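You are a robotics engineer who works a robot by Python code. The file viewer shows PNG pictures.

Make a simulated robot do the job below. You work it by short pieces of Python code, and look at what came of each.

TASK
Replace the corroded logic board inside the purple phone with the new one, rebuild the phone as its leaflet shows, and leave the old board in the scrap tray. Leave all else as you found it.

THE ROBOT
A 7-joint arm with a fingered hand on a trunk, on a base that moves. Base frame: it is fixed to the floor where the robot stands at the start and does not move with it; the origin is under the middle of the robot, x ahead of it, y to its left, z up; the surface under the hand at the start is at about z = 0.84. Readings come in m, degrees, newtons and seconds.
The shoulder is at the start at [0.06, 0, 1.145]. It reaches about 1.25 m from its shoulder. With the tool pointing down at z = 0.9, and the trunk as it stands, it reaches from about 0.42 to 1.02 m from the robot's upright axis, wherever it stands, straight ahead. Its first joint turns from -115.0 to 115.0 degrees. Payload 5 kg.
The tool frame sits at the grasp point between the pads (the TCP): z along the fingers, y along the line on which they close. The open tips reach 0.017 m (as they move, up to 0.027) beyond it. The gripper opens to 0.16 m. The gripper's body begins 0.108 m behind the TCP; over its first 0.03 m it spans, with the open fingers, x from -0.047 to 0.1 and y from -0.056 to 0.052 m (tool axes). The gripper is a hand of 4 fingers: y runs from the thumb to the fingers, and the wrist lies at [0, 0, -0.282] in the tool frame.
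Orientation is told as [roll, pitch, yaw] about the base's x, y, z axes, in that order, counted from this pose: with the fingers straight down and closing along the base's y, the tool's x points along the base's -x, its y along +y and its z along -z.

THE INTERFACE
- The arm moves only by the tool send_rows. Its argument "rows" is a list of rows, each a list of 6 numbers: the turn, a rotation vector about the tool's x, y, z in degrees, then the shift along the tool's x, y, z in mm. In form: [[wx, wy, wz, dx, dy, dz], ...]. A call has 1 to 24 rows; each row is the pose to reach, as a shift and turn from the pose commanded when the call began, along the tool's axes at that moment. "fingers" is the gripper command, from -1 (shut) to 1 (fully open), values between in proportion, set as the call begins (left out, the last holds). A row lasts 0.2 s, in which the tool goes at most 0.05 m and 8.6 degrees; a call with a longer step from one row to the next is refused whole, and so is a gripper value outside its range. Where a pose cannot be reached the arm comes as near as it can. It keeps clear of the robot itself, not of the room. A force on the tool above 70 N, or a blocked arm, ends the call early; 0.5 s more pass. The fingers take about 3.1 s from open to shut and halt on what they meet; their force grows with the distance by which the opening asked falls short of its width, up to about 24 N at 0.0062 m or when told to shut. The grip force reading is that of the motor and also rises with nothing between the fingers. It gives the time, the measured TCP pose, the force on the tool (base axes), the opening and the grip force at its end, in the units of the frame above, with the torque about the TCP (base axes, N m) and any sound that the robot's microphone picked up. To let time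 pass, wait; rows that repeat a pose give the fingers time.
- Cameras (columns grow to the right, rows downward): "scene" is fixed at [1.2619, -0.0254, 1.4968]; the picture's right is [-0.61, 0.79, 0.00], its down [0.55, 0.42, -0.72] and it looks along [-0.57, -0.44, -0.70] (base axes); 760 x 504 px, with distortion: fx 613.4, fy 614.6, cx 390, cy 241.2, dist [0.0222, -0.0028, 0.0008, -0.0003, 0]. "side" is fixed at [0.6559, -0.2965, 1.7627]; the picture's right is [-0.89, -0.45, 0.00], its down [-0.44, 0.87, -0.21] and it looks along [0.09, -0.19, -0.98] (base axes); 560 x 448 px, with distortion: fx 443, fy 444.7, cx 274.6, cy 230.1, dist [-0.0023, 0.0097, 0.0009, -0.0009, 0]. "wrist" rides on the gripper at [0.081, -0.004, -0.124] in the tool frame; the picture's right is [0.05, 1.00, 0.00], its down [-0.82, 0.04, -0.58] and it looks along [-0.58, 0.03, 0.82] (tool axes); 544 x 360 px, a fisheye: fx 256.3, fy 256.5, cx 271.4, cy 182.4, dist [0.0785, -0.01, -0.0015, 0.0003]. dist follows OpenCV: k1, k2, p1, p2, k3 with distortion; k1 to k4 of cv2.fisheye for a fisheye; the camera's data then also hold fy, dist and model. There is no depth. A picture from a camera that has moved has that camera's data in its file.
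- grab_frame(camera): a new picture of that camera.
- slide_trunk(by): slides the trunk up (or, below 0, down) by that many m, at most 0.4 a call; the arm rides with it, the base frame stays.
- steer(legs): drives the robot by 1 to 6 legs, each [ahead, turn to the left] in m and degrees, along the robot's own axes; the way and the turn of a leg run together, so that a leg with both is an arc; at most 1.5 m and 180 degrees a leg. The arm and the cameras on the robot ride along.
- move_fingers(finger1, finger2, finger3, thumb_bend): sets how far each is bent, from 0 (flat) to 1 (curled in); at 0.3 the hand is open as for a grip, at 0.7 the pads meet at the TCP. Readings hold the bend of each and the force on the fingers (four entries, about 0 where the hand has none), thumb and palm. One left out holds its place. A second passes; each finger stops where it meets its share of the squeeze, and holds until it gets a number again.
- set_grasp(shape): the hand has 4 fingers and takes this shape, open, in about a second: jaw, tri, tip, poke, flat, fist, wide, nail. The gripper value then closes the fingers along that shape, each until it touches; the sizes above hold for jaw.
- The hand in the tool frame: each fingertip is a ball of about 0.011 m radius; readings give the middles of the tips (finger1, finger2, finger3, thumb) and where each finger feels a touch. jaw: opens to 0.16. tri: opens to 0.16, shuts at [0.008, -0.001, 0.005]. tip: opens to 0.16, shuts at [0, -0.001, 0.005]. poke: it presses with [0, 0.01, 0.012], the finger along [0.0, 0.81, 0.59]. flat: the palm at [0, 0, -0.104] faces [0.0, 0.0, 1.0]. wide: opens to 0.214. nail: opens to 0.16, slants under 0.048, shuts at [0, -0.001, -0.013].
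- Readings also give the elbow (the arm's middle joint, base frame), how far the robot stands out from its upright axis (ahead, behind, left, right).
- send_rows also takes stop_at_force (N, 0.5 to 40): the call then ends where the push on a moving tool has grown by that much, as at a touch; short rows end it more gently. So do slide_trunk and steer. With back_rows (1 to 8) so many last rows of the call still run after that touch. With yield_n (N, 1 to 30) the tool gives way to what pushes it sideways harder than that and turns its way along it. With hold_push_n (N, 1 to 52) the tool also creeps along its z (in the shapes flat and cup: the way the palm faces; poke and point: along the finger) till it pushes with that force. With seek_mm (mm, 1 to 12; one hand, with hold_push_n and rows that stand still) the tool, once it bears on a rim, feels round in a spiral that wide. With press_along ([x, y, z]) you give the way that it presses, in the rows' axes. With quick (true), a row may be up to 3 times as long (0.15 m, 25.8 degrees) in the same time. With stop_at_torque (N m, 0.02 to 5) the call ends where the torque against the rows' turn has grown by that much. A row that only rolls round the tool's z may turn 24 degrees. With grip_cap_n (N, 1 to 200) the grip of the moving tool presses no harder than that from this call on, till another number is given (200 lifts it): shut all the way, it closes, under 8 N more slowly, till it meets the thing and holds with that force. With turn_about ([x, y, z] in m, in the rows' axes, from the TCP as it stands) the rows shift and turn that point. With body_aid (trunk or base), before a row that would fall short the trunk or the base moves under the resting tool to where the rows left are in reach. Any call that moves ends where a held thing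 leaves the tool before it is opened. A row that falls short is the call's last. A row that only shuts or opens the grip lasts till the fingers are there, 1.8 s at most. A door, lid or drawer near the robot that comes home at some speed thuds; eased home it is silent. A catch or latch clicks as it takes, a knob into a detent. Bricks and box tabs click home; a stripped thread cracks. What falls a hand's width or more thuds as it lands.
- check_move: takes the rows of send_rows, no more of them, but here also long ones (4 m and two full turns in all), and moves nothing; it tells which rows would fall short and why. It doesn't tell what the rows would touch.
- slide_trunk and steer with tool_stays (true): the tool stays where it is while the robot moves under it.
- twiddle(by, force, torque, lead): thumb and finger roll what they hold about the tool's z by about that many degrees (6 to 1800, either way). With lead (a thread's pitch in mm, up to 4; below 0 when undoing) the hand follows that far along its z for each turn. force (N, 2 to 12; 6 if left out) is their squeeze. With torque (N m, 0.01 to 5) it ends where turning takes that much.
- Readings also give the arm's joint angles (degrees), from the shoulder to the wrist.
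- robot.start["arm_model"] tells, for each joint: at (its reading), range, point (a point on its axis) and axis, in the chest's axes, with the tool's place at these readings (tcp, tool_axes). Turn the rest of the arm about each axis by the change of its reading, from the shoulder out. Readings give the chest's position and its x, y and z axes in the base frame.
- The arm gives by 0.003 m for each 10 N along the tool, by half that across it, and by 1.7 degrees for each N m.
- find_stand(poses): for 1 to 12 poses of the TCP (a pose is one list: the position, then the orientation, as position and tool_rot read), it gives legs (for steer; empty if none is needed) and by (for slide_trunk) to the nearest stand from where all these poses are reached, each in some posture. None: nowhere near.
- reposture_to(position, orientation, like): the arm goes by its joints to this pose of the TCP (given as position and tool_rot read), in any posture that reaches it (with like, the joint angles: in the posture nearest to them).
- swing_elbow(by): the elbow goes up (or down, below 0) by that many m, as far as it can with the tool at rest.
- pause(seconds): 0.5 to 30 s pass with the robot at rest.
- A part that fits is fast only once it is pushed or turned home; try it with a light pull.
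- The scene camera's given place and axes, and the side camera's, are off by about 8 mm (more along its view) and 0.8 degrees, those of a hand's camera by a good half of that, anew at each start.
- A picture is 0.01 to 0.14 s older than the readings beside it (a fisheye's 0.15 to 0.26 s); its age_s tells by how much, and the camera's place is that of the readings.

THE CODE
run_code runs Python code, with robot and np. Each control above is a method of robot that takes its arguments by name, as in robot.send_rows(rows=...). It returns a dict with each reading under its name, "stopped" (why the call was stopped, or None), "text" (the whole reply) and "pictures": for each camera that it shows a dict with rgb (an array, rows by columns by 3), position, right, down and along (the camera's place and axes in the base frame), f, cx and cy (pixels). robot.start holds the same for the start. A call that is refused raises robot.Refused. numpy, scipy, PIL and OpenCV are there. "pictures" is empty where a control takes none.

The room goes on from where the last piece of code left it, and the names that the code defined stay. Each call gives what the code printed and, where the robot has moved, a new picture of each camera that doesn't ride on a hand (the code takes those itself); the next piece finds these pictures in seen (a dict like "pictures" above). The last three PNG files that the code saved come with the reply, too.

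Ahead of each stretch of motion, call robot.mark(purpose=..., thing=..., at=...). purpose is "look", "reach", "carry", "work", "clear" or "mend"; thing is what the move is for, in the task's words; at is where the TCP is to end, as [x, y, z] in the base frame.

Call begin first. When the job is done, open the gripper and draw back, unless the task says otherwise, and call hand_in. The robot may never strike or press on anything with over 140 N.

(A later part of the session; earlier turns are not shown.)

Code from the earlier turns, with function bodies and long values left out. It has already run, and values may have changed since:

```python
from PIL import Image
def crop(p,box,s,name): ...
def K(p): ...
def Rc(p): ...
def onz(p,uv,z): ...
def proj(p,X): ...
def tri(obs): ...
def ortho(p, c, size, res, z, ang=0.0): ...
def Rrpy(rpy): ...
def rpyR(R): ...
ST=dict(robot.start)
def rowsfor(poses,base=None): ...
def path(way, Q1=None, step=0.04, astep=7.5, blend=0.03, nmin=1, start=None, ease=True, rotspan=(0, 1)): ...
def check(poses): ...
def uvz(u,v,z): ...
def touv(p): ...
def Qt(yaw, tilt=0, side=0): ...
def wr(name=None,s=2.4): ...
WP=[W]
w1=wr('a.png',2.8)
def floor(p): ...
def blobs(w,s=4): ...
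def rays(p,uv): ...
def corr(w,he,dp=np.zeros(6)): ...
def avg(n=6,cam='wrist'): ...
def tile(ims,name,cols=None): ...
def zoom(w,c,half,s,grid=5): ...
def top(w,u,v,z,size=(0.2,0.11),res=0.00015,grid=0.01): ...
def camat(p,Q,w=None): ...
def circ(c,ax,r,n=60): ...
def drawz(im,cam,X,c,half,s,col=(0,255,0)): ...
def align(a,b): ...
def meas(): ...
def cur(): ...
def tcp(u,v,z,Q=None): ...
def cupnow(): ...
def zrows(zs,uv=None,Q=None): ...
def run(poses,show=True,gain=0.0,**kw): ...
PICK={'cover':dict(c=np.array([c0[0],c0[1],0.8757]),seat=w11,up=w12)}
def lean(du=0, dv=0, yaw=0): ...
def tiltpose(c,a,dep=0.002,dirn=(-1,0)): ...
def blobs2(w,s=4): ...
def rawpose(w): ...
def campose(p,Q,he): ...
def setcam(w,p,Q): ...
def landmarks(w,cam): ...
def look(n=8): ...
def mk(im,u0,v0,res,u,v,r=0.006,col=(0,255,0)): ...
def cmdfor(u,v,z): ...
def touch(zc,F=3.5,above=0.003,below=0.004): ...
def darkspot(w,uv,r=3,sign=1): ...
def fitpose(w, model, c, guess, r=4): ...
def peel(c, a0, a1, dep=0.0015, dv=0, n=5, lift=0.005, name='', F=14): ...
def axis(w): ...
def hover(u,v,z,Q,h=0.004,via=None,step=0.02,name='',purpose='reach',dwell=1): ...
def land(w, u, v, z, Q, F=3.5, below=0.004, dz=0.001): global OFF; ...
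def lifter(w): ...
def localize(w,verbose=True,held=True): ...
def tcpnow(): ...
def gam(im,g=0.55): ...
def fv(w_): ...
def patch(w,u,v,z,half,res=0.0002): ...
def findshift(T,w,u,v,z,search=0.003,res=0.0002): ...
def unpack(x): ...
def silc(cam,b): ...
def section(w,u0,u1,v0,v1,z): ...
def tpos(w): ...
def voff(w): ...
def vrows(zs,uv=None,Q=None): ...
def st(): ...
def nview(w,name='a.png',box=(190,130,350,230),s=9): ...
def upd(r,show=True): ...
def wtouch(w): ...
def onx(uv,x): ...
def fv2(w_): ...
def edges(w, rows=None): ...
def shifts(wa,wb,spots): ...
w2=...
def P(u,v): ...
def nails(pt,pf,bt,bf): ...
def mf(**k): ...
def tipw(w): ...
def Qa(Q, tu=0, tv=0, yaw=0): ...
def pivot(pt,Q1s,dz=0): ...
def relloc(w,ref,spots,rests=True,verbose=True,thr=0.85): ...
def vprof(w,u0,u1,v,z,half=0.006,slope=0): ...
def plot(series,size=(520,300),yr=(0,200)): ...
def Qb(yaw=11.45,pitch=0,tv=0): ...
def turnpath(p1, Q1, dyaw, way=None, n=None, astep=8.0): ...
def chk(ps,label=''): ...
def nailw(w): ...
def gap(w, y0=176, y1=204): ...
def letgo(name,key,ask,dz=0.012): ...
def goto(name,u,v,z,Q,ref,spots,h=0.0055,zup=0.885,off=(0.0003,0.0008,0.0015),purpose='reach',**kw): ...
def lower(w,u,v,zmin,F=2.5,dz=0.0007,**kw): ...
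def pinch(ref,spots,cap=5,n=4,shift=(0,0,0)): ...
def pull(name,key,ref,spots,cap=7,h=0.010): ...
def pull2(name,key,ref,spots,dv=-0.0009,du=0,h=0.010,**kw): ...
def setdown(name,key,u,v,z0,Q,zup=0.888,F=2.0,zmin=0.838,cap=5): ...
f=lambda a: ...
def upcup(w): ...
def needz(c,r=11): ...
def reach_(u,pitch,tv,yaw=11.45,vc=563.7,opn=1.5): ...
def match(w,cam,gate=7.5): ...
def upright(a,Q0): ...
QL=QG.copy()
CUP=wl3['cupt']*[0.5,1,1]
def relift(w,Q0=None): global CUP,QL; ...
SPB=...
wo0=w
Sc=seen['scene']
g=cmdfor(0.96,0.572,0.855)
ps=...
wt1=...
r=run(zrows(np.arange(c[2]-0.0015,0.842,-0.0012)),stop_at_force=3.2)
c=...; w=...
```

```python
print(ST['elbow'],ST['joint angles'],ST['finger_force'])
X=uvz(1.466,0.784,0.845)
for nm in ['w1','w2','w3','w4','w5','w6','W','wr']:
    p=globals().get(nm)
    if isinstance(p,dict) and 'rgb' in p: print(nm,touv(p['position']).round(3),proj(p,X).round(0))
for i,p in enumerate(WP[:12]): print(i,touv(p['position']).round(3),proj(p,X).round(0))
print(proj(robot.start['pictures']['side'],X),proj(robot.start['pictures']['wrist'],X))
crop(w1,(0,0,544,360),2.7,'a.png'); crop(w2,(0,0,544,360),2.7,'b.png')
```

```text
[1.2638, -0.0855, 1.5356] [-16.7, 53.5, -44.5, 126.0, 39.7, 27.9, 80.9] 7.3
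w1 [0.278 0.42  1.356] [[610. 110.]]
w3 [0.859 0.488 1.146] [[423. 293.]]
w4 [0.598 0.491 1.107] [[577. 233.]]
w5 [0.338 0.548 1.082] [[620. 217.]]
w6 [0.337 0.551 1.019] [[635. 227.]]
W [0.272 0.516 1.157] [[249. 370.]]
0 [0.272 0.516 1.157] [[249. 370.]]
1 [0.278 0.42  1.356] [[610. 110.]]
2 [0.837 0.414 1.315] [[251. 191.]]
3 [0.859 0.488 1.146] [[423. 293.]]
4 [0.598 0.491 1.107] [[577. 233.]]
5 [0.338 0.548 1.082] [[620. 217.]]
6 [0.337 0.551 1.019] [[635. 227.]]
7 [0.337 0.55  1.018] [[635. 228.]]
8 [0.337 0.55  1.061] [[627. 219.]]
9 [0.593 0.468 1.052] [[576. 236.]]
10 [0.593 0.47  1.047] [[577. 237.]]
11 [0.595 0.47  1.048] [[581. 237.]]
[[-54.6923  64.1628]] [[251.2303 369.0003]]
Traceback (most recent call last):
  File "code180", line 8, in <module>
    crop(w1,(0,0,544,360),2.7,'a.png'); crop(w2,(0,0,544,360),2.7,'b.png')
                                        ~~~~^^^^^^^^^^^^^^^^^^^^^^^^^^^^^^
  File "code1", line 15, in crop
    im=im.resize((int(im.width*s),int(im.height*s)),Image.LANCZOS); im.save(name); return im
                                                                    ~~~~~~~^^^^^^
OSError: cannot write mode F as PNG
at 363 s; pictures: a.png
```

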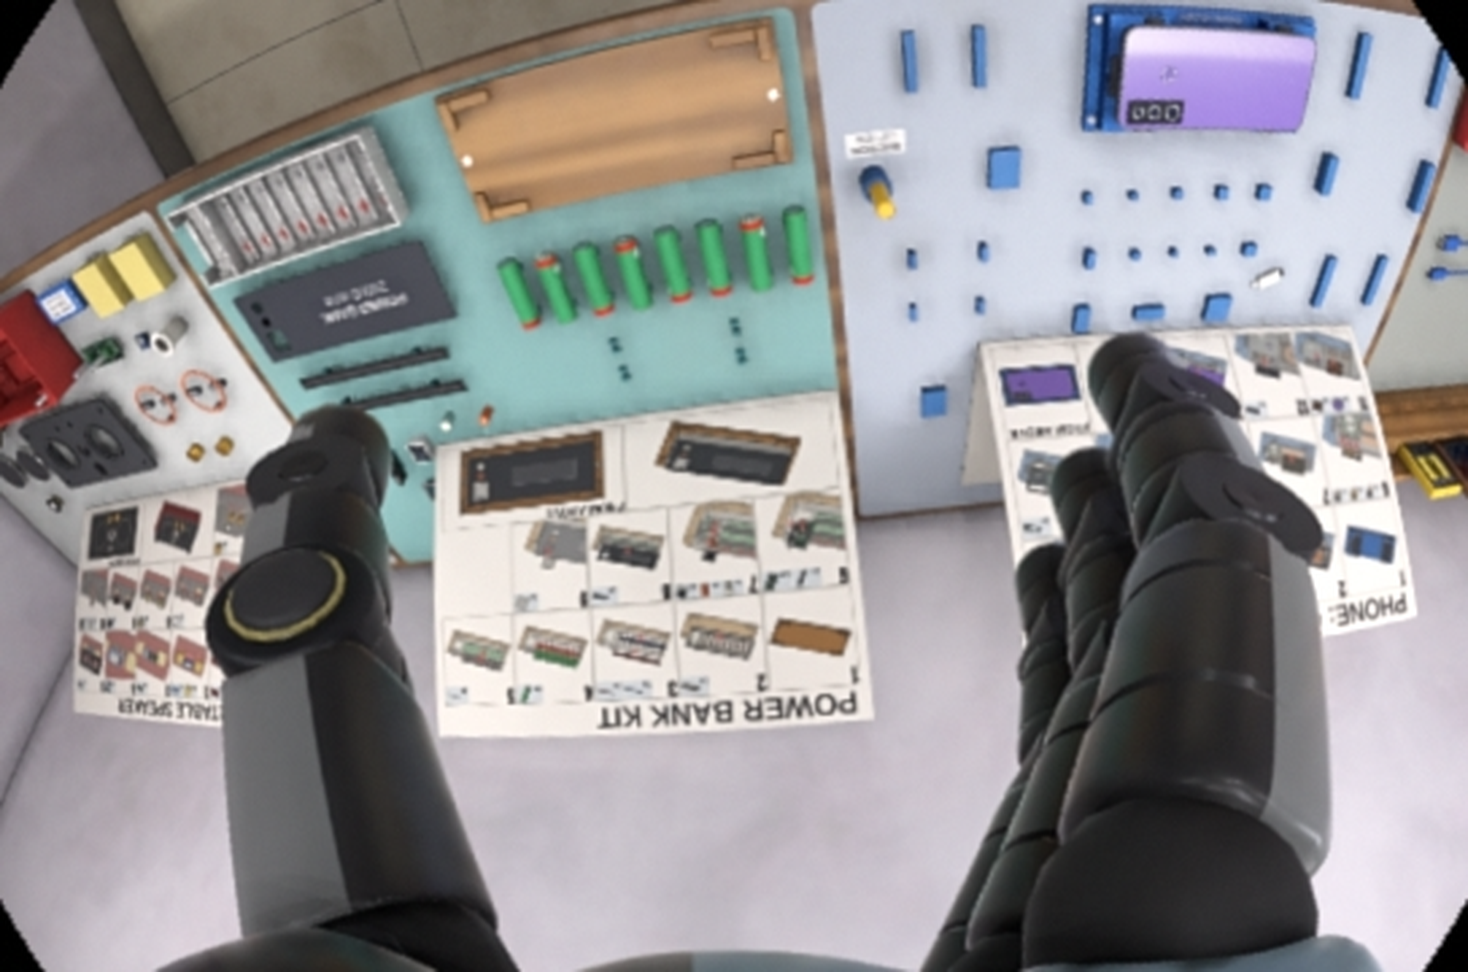

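```python
crop(WP[2],(0,0,544,360),2.8,'a.png'); crop(WP[3],(0,0,544,360),2.8,'b.png')
Image.fromarray(np.hstack([top(WP[i],1.42,0.78,0.843,size=(0.4,0.5),res=0.0005,grid=0.05) for i in (2,3)])).save('c.png')
```

```text
at 363 s; pictures: a.png, b.png, c.png
```

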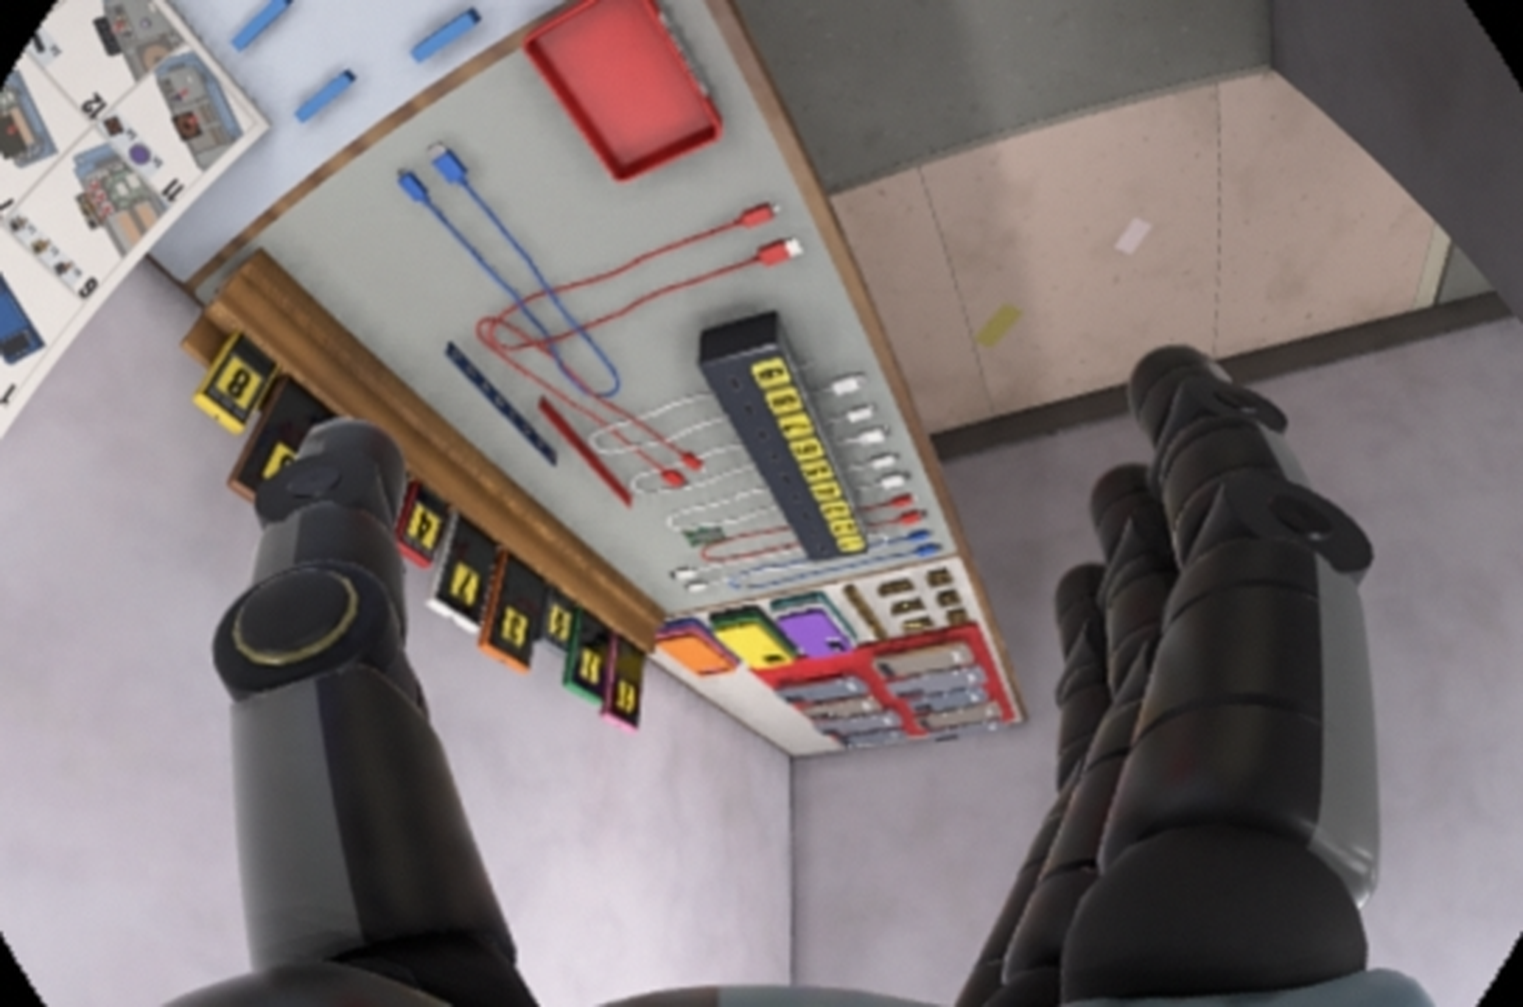

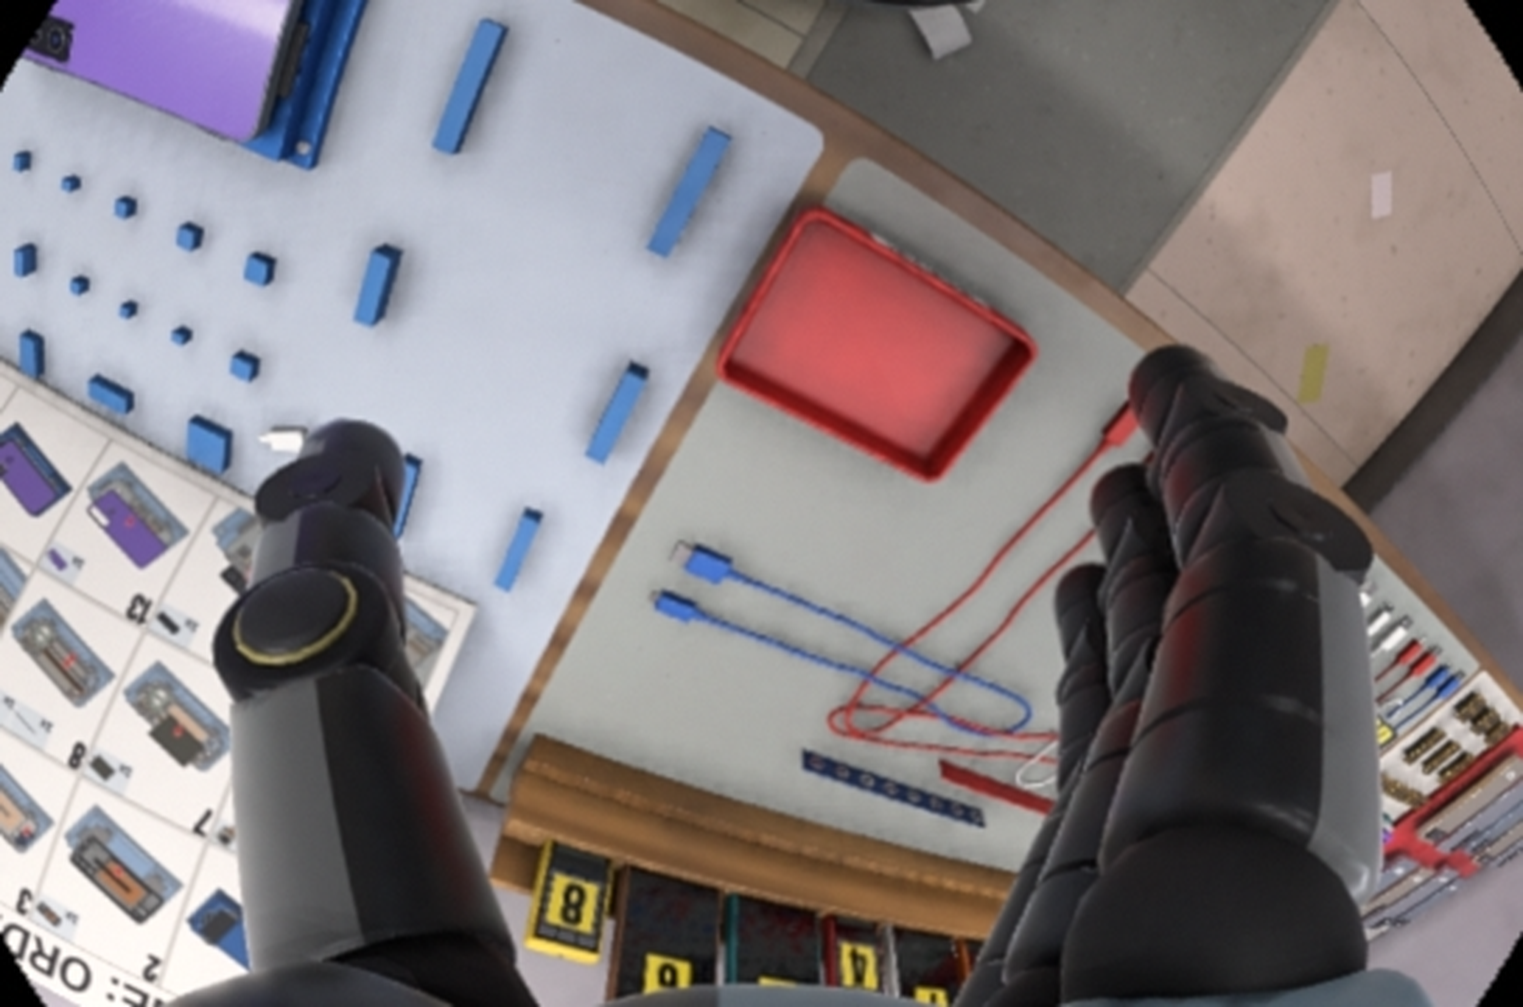

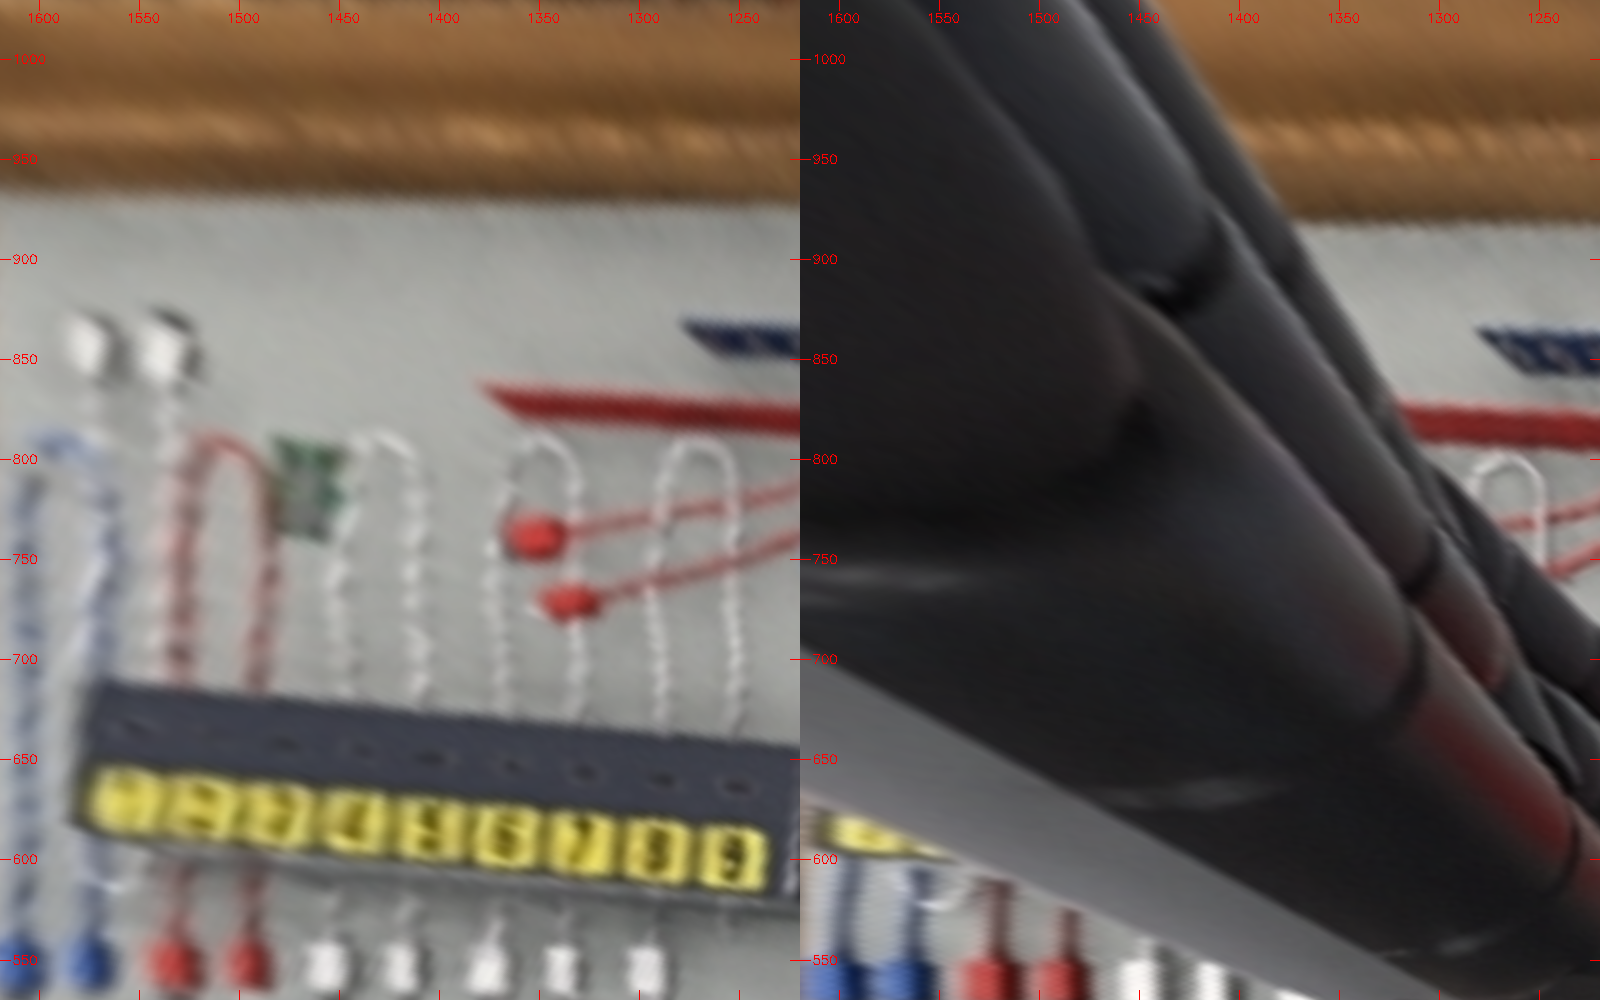

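```python
relift(w); c=cupnow(); print(c)
tgt=(1.464,0.778)
ps=path([tcp(c[0],c[1],0.90),tcp(1.10,0.70,0.935),tcp(1.42,0.775,0.925),tcp(tgt[0],tgt[1],0.885)],QL,step=0.045,blend=0.04,rotspan=(0.05,0.4))
print(len(ps)); r=chk(ps[:24])
if 'every row' in r['text']:
    robot.mark(purpose='reach',thing='new board',at=list(tcp(tgt[0],tgt[1],0.846)))
    run(ps+ps[-1:]); st(); print(ST['elbow'],ST['joint angles'])
    w=look(8); crop(w,(0,0,544,360),2.5,'a.png'); wn0=w; print(axis(w))
    Image.fromarray(gam(top(w,1.466,0.782,0.8435,size=(0.09,0.09),res=0.00008,grid=0.005),0.8)).save('b.png')
```

```text
cup [959.09 572.07 856.07] cmd [959.04 571.77 854.66]
[0.959  0.5718 0.8547]
22
 every row is in reach
t 368.2 cup [1462.8  776.7  886.1] rot [1.5, -1.3, 101.3] Fuv [-0.7 -0.6 -0.6] T [-0.02, 0.03, 0.02] w 0.0082 stop None
   meas-cmd [-1.1 -1.2  1.1]
   tips [0.0002, 0.0144, 0.0055] [0.0007, -0.0158, 0.0043] touch [None, [0.0015, 0.0057, 0.0056], None, [0.0039, -0.0061, 0.0041]] ff [0.0, 6.1, 0.0, 0.0, 5.9, 0.0] 6.9 bend [0.27, 0.69, 0.28, 0.68] idle [0.0295, 0.0941, 0.0046]
[1.3123, -0.1396, 1.3715] [-12.1, 73.8, -39.5, 51.1, 40.9, 68.0, 115.8]
  loc n=0+0 rms 0.00 cmd [1464.  778.  885.] vis-cmd [-0.71 -2.79  0.87] [-0.01  0.12 -0.09] cup [1463.5  775.9  885.8] L [267.5 136.9 271.1 191.6]
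(array([-1.88, -1.93]), array([ 0.0015,  0.0017, -0.009 ]), array([ 0.0554, -0.0577,  0.9968]))
at 368 s; pictures: scene, side, a.png, b.png
```

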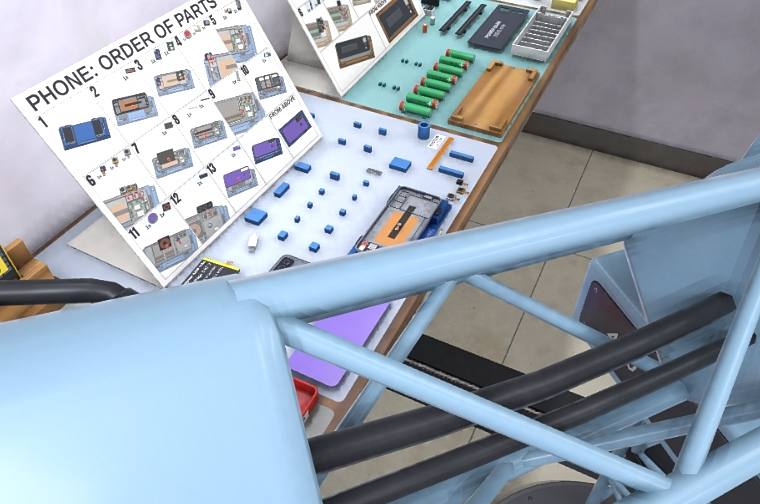

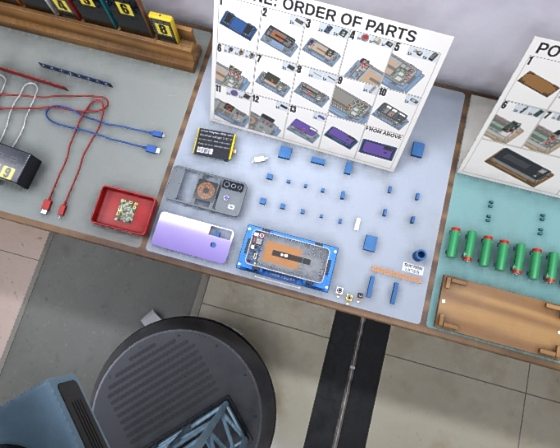

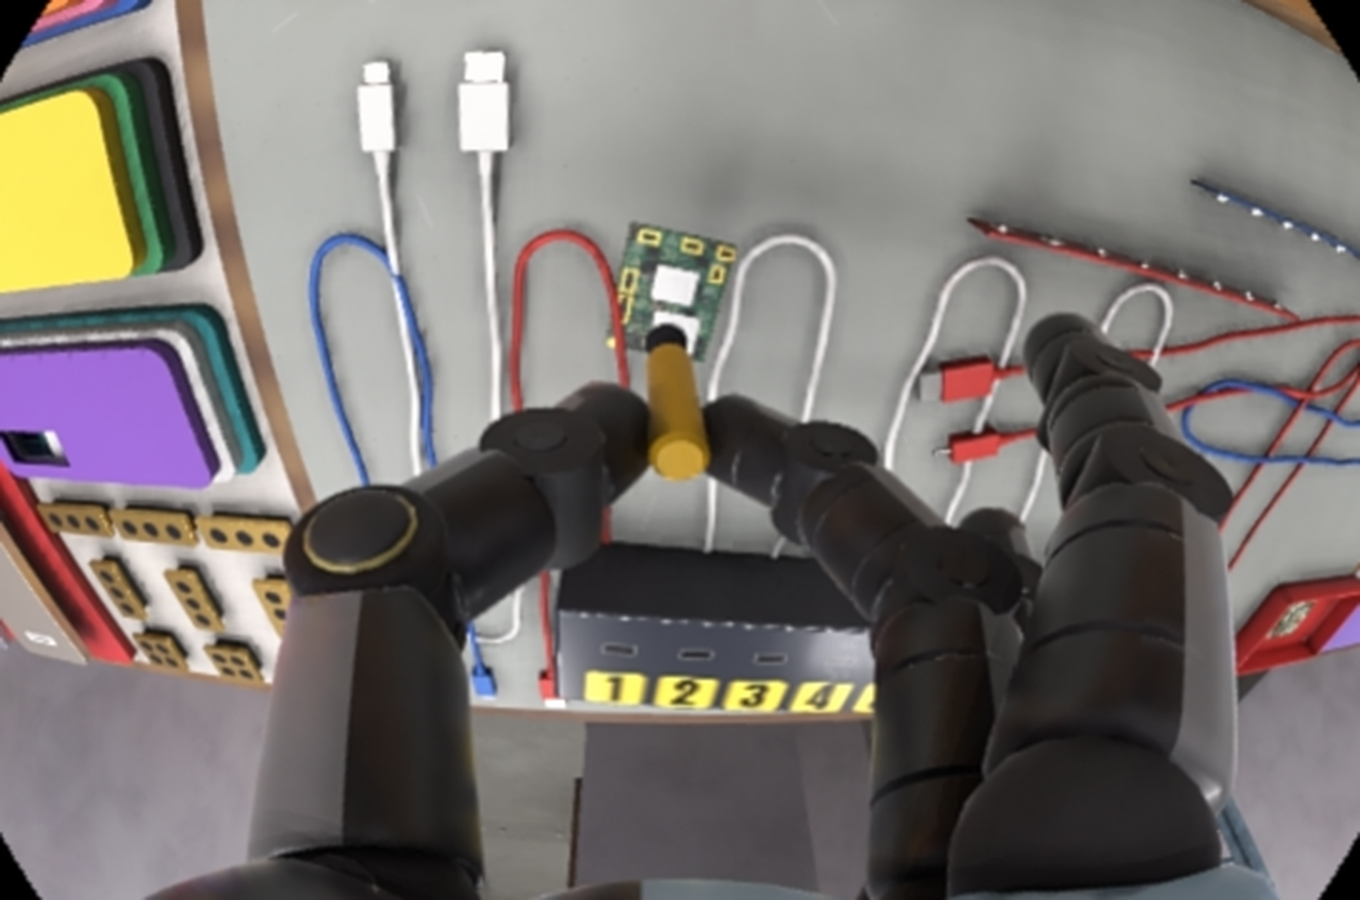

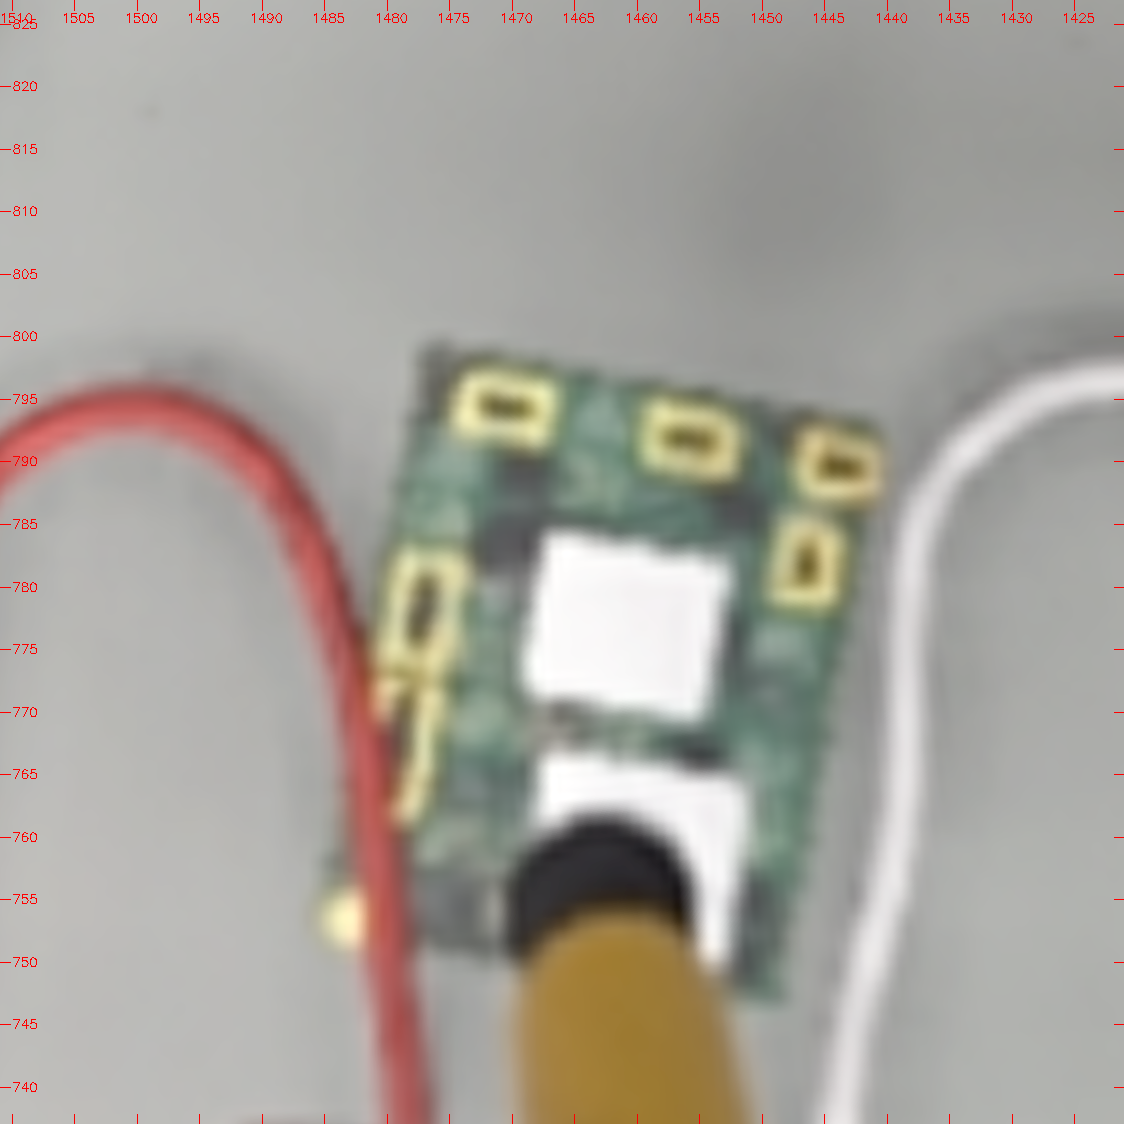

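```python
relift(wn0)
cn=touv(onz(wn0,proj(wn0,uvz(1.4609,0.7770,0.8435)),0.8455)[0]); print(cn)
QN1=lean(0,0,-8.9); OFF=wn0['cup']-wn0['cmd']; print(OFF)
w=hover(cn[0],cn[1],0.8455,QN1,h=0.005,step=0.015,name='new board'); wn1=w; print(axis(w)); st()
im=gam(top(w,1.461,0.777,0.8455,size=(0.06,0.06),res=0.00006,grid=0.005),0.8); Image.fromarray(im).save('b.png')
```

```text
cup [1463.53  775.91  885.85] cmd [1464.25  778.7   884.98]
[1.461  0.7778 0.8455]
[-0.0007 -0.0028  0.0009]
t 369.3 cup [1461.2  778.1  849.4] rot [3.1, -1.7, 92.5] Fuv [-0.1 -0.   0.1] T [-0.03, -0.02, 0.02] w 0.0069 stop None
   meas-cmd [-0.6 -2.4 -0.3]
  loc n=0+0 rms 0.00 cmd [1461.7  780.6  849.6] vis-cmd [-1.04 -2.37  0.02] [ 0.18 -0.16 -0.05] cup [1461.3  778.3  849.6] L [266.7 136.9 271.5 191.2]
(array([-0.76, -1.27]), array([ 0.0017,  0.0019, -0.009 ]), array([ 0.0503, -0.0714,  0.9962]))
   tips [0.0002, 0.0144, 0.0055] [0.0007, -0.0158, 0.0043] touch [None, [0.0018, 0.0061, 0.0061], None, [0.003, -0.0059, 0.0053]] ff [0.0, 5.9, 0.0, 0.1, 5.6, 0.1] 6.9 bend [0.27, 0.68, 0.28, 0.68] idle [0.0295, 0.0941, 0.0046]
at 369 s; pictures: scene, side, b.png
```

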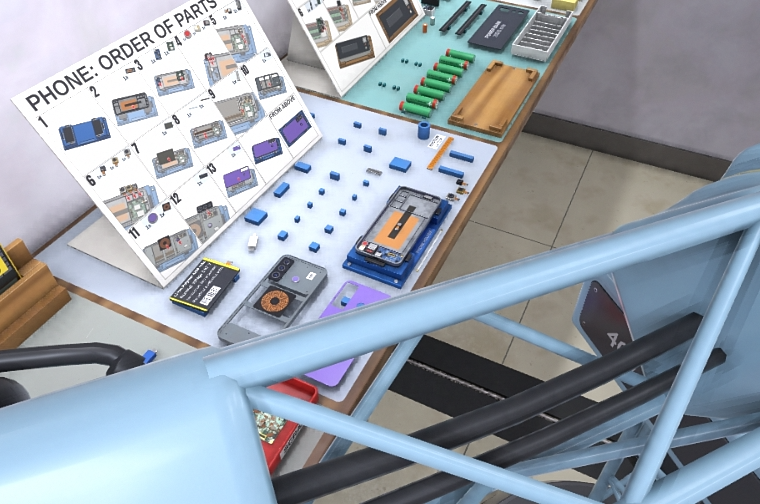

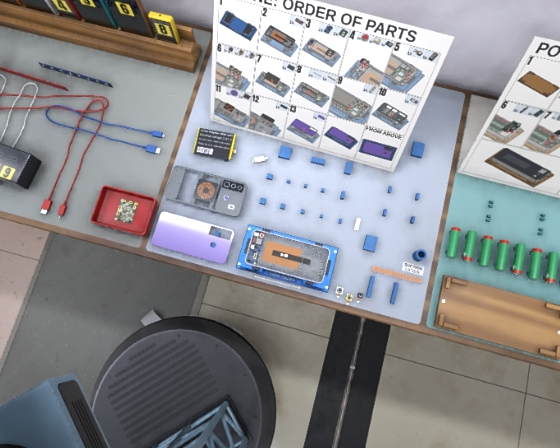

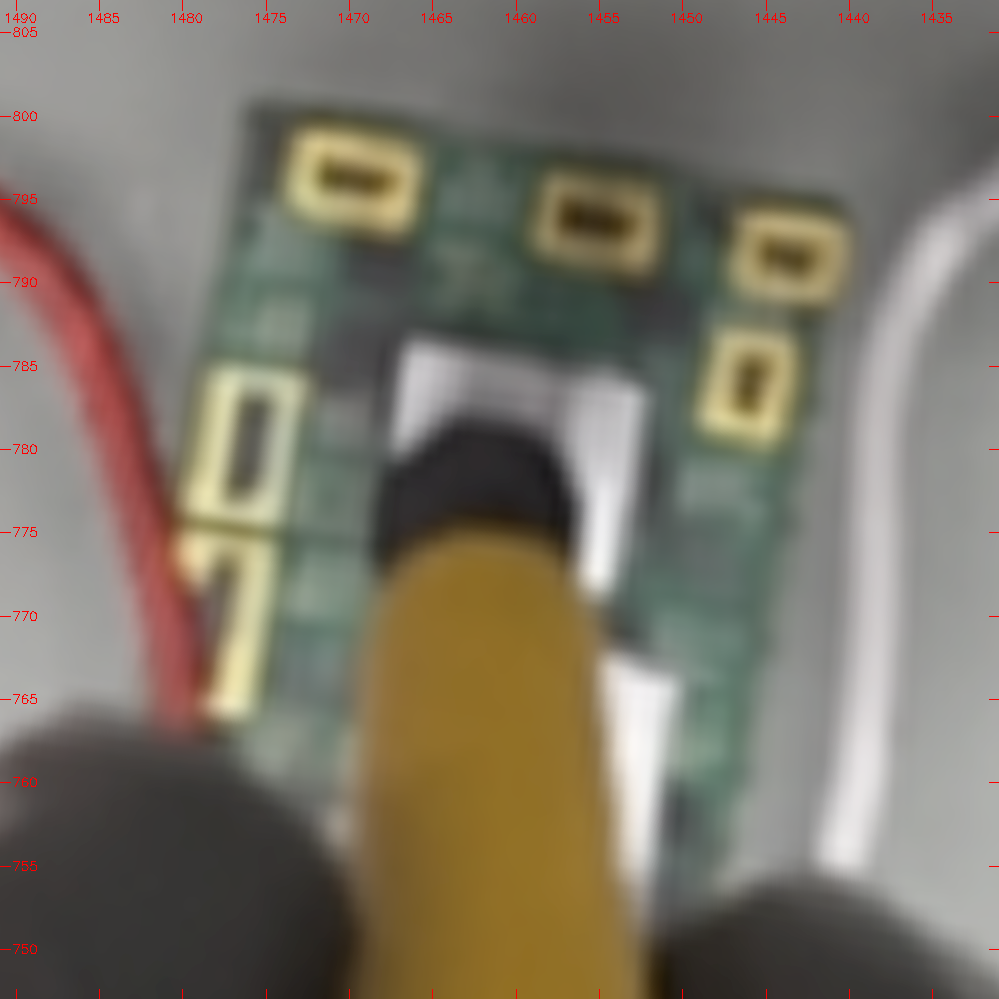

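```python
c=cupnow(); g=c[:2]+[-0.0011,0.0006]
r=run(zrows(np.arange(c[2]-0.001,0.839,-0.001),g,QN1),stop_at_force=3.5); st()
c=cupnow(); r=run(zrows([c[2]-0.0006,c[2]-0.0011,c[2]-0.0011],None,QN1))
w=look(8); wn2_=w; print(axis(w)); st()
im=gam(top(w,1.461,0.777,0.8455,size=(0.06,0.06),res=0.00006,grid=0.005),0.8); Image.fromarray(im).save('b.png')
```

```text
t 371.8 cup [1459.7  780.2  843.3] rot [3.1, -1.7, 92.6] Fuv [0.5 0.4 2.2] T [0.02, 0.01, 0.01] w 0.0079 stop stopped in row 10: the force on the tool changed by as much as was asked; the commanded pose now lies on the row's line, as far along as the tool got
   >> stopped in row 10: the force on the tool changed by as much as was asked; the commanded pose now lies on the row's line, as far along as the tool got
   tips [0.0, 0.0132, 0.0069] [-0.0001, -0.0153, 0.0042] touch [None, [0.0017, 0.0061, 0.0048], None, [0.0028, -0.0054, 0.0034]] ff [0.0, 10.5, 0.0, 0.0, 10.2, 0.0] 12.5 bend [0.26, 0.69, 0.27, 0.68] idle [0.0296, 0.0949, 0.0048]
t 372.7 cup [1459.9  780.2  843.4] rot [3.1, -1.7, 92.6] Fuv [ 0.8 -0.5  1.1] T [0.03, -0.02, -0.02] w 0.0079 stop None
   meas-cmd [-0.9 -0.9  1.2]
  loc n=0+0 rms 0.00 cmd [1460.6  781.2  842.2] vis-cmd [0.23 0.24 1.65] [ 0.11 -0.26 -0.06] cup [1461.3  781.7  843.8] L [266.8 136.7 271.1 191.4]
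(array([-0.47, -1.68]), array([ 0.0015,  0.0017, -0.009 ]), array([ 0.0569, -0.0659,  0.9962]))
   tips [0.0005, 0.0133, 0.006] [0.0003, -0.0159, 0.0045] touch [None, [0.0016, 0.0056, 0.0051], None, [0.0028, -0.006, 0.0055]] ff [0.0, 7.1, 0.0, 0.0, 6.8, 0.1] 7.3 bend [0.27, 0.69, 0.27, 0.68] idle [0.03, 0.0937, 0.0044]
at 373 s; pictures: scene, side, b.png
```

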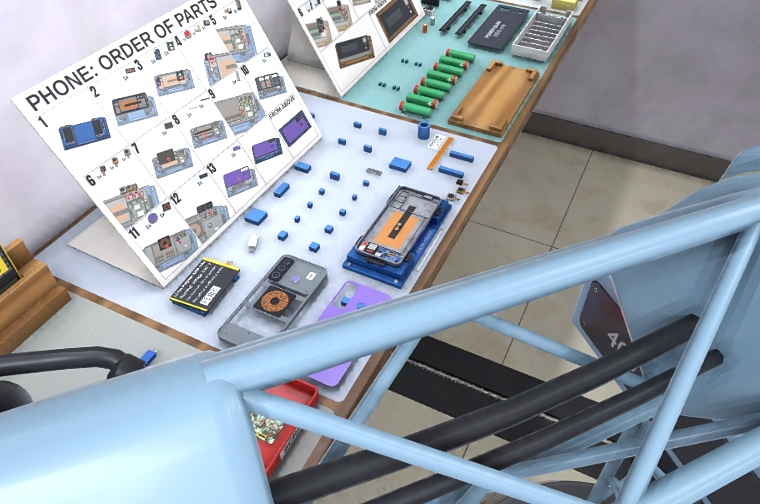

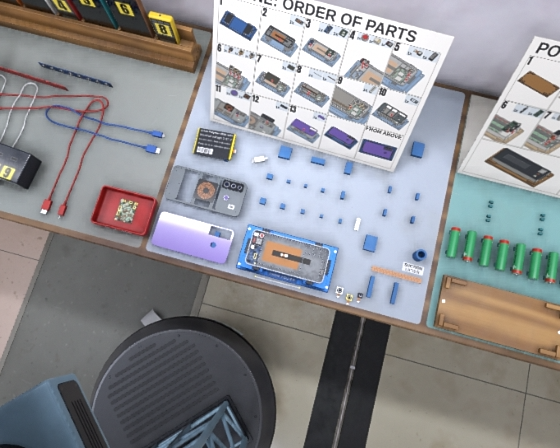

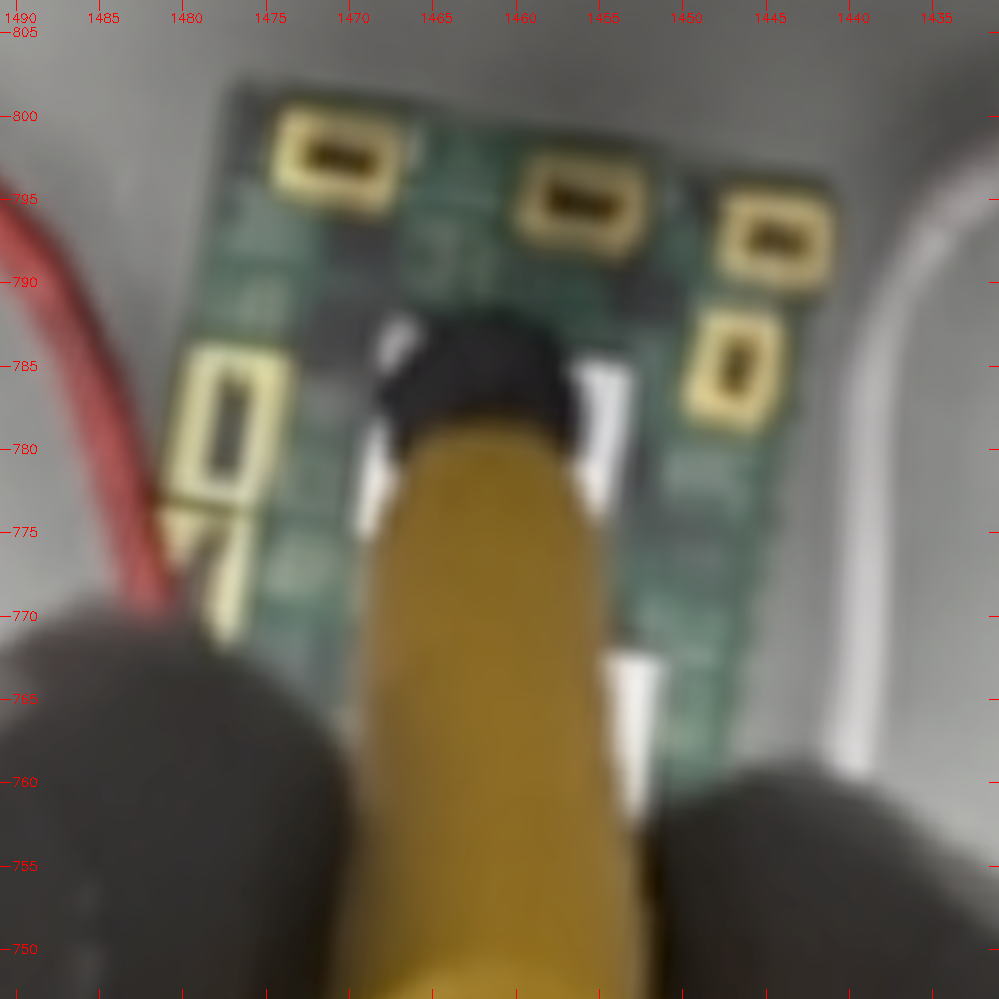

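```python
c=cupnow(); robot.mark(purpose='carry',thing='new board',at=list(tcp(c[0],c[1],c[2]+0.012,QN1)))
r=run(zrows(c[2]+np.array([0.0015,0.003,0.005,0.008,0.012,0.012]),None,QN1),stop_at_force=7); st()
w=look(8); wn3=w; print(axis(w))
nview(w,'b.png',(190,70,350,200),9)
```

```text
t 374.1 cup [1459.3  781.2  854.7] rot [3.1, -1.7, 92.6] Fuv [ 0.3  0.3 -0.5] T [0.03, -0.01, 0.01] w 0.008 stop None
   meas-cmd [-1.5  0.1  0.5]
   tips [0.0005, 0.0133, 0.006] [0.0003, -0.0159, 0.0045] touch [None, [0.0014, 0.0061, 0.0052], None, [0.0032, -0.0066, 0.0048]] ff [0.0, 5.7, 0.0, 0.0, 5.6, 0.0] 7.2 bend [0.27, 0.69, 0.27, 0.68] idle [0.03, 0.0937, 0.0044]
  loc n=0+0 rms 0.00 cmd [1460.6  781.2  854.2] vis-cmd [-1.52 -0.28  1.06] [ 0.13 -0.32 -0.05] cup [1459.1  781.2  855.2] L [267.4 136.5 270.7 191.4]
(array([ 0.08, -1.72]), array([ 0.0015,  0.0015, -0.009 ]), array([ 0.0593, -0.0555,  0.9967]))
at 374 s; pictures: scene, side, b.png
```

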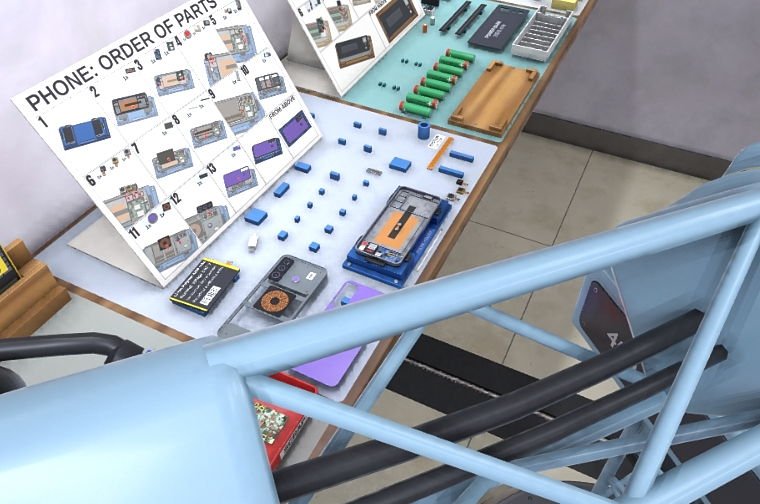

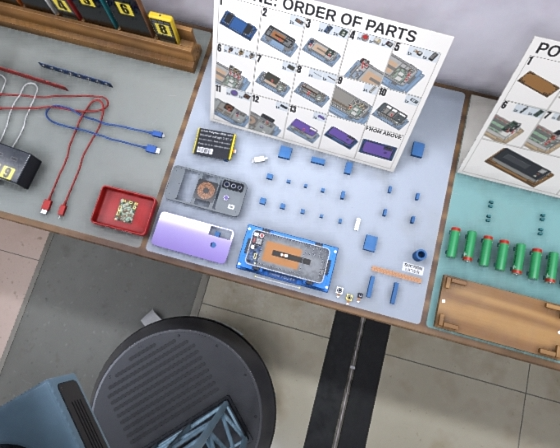

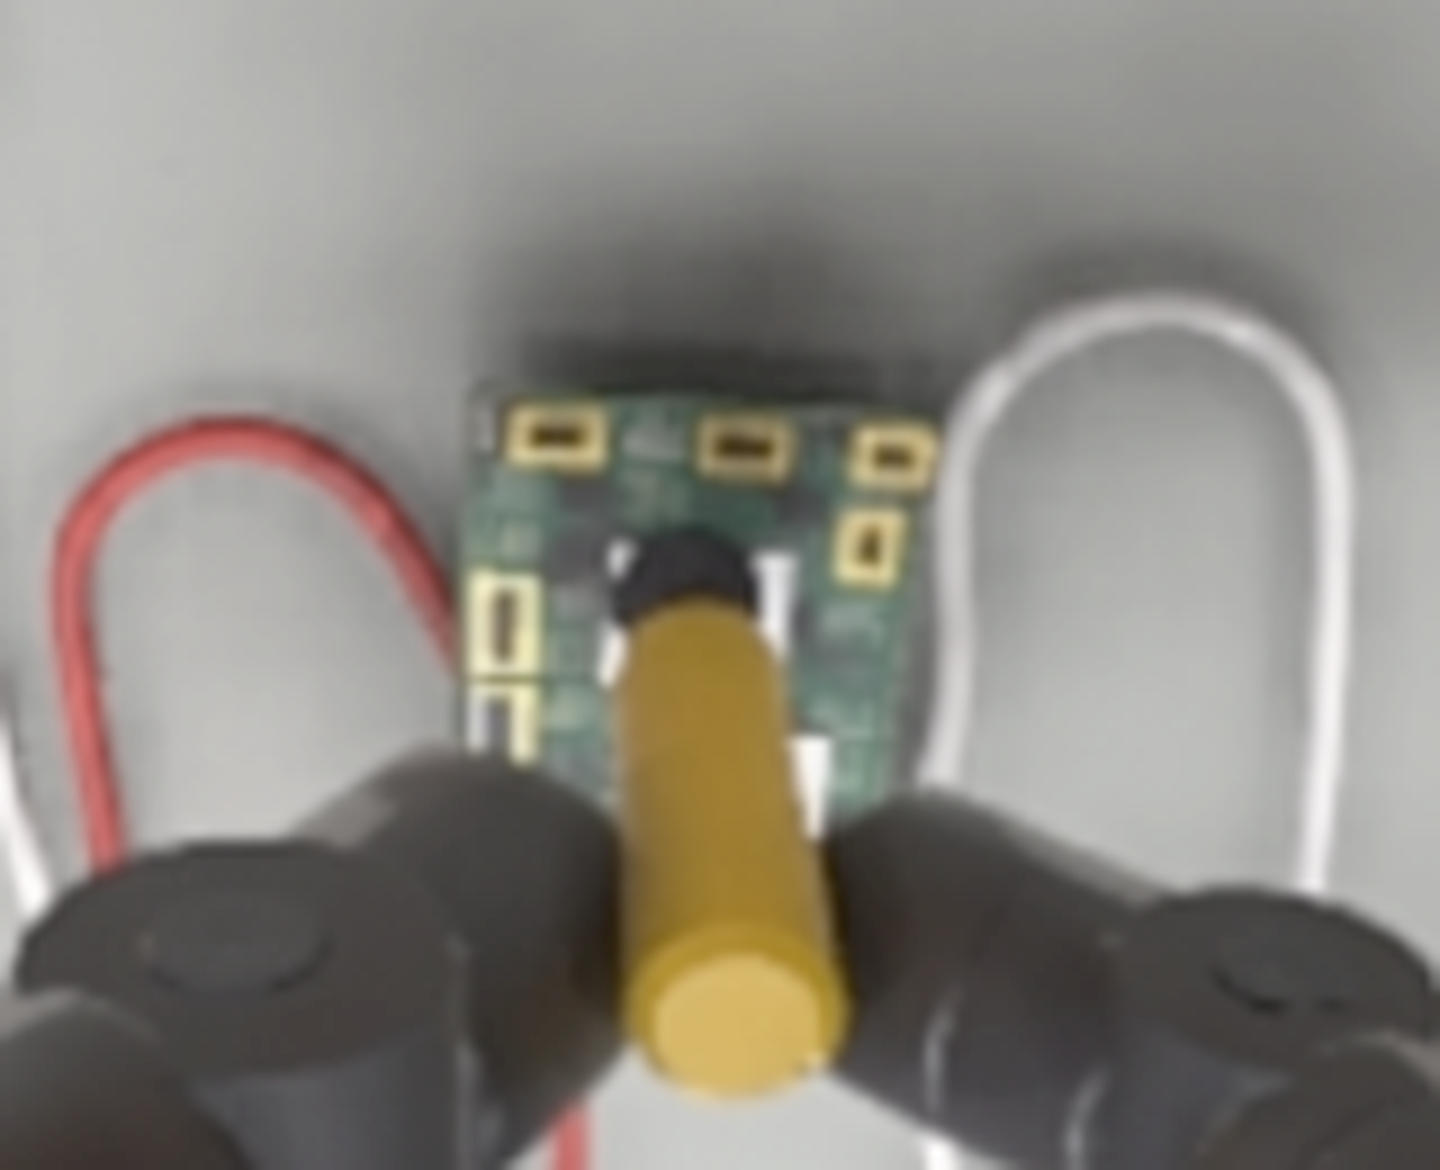

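```python
relift(wn3); c=cupnow(); OFF=np.array([-0.0003,0.0012,0.0005])
g=cmdfor(0.5512,0.5585,0.869)
ps=path([tcp(c[0]-0.02,c[1]-0.005,0.92),tcp(1.10,0.72,0.93),tcp(0.60,0.575,0.905),tcp(g[0],g[1],0.892),tcp(g[0],g[1],0.879)],QL,step=0.046,blend=0.04,rotspan=(0.1,0.7))
print(len(ps)); r=chk(ps[::2])
if 'every row' in r['text']:
    robot.mark(purpose='carry',thing='new board',at=list(tcp(*g)))
    run(ps+ps[-1:]); st()
    w=look(8); relloc(w,wo0,SPB); upcup(w); wn4=w; print(axis(w))
    nview(w,'b.png',(190,70,350,200),9)
```

```text
cup [1459.14  781.2   855.23] cmd [1460.66  781.48  854.16]
35
 every row is in reach
t 377.9 cup [1115.1  719.7  928.4] rot [3.2, -1.5, 97.1] Fuv [-0.   0.1  0.2] T [0.03, 0.0, -0.01] w 0.0 stop stopped in row 17: the held thing left the tool; the commanded pose is now the measured one
   >> stopped in row 17: the held thing left the tool; the commanded pose is now the measured one
   tips [-0.0004, 0.0092, 0.0069] [0.0001, -0.012, 0.0049] touch None ff [0.0, 0.1, 0.0, 0.0, 0.0, 0.0] 9.1 bend [0.02, 0.7, 0.02, 0.7] idle [0.0304, 0.1242, -0.0138]
  loc n=1+0 rms 0.18 cmd [1115.1  719.7  928.4] vis-cmd [-1.68  0.51 -2.14] [-0.02 -0.13 -0.05] cup [1110.7  727.9  926.1] L [270.8 126.8 267.5 217.1]
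numpy/_core/fromnumeric.py:3860: RuntimeWarning: Mean of empty slice.
  return _methods._mean(a, axis=axis, dtype=dtype,
numpy/_core/_methods.py:144: RuntimeWarning: invalid value encountered in scalar divide
  ret = ret.dtype.type(ret / rcount)
  rel n=0+0 rms nan tcp [1114.6   716.54  974.86] vis-cmd [-1.77  0.47 -2.14] [-0.01 -0.02 -0.2 ]
   cup [1110.6   727.9   926.14] cmd [1115.11  719.67  928.37]
(array([  4.63, -25.24]), array([-0.0176,  0.0006, -0.009 ]), array([ 0.4686, -0.0034,  0.8834]))
at 378 s; pictures: scene, side, b.png
```

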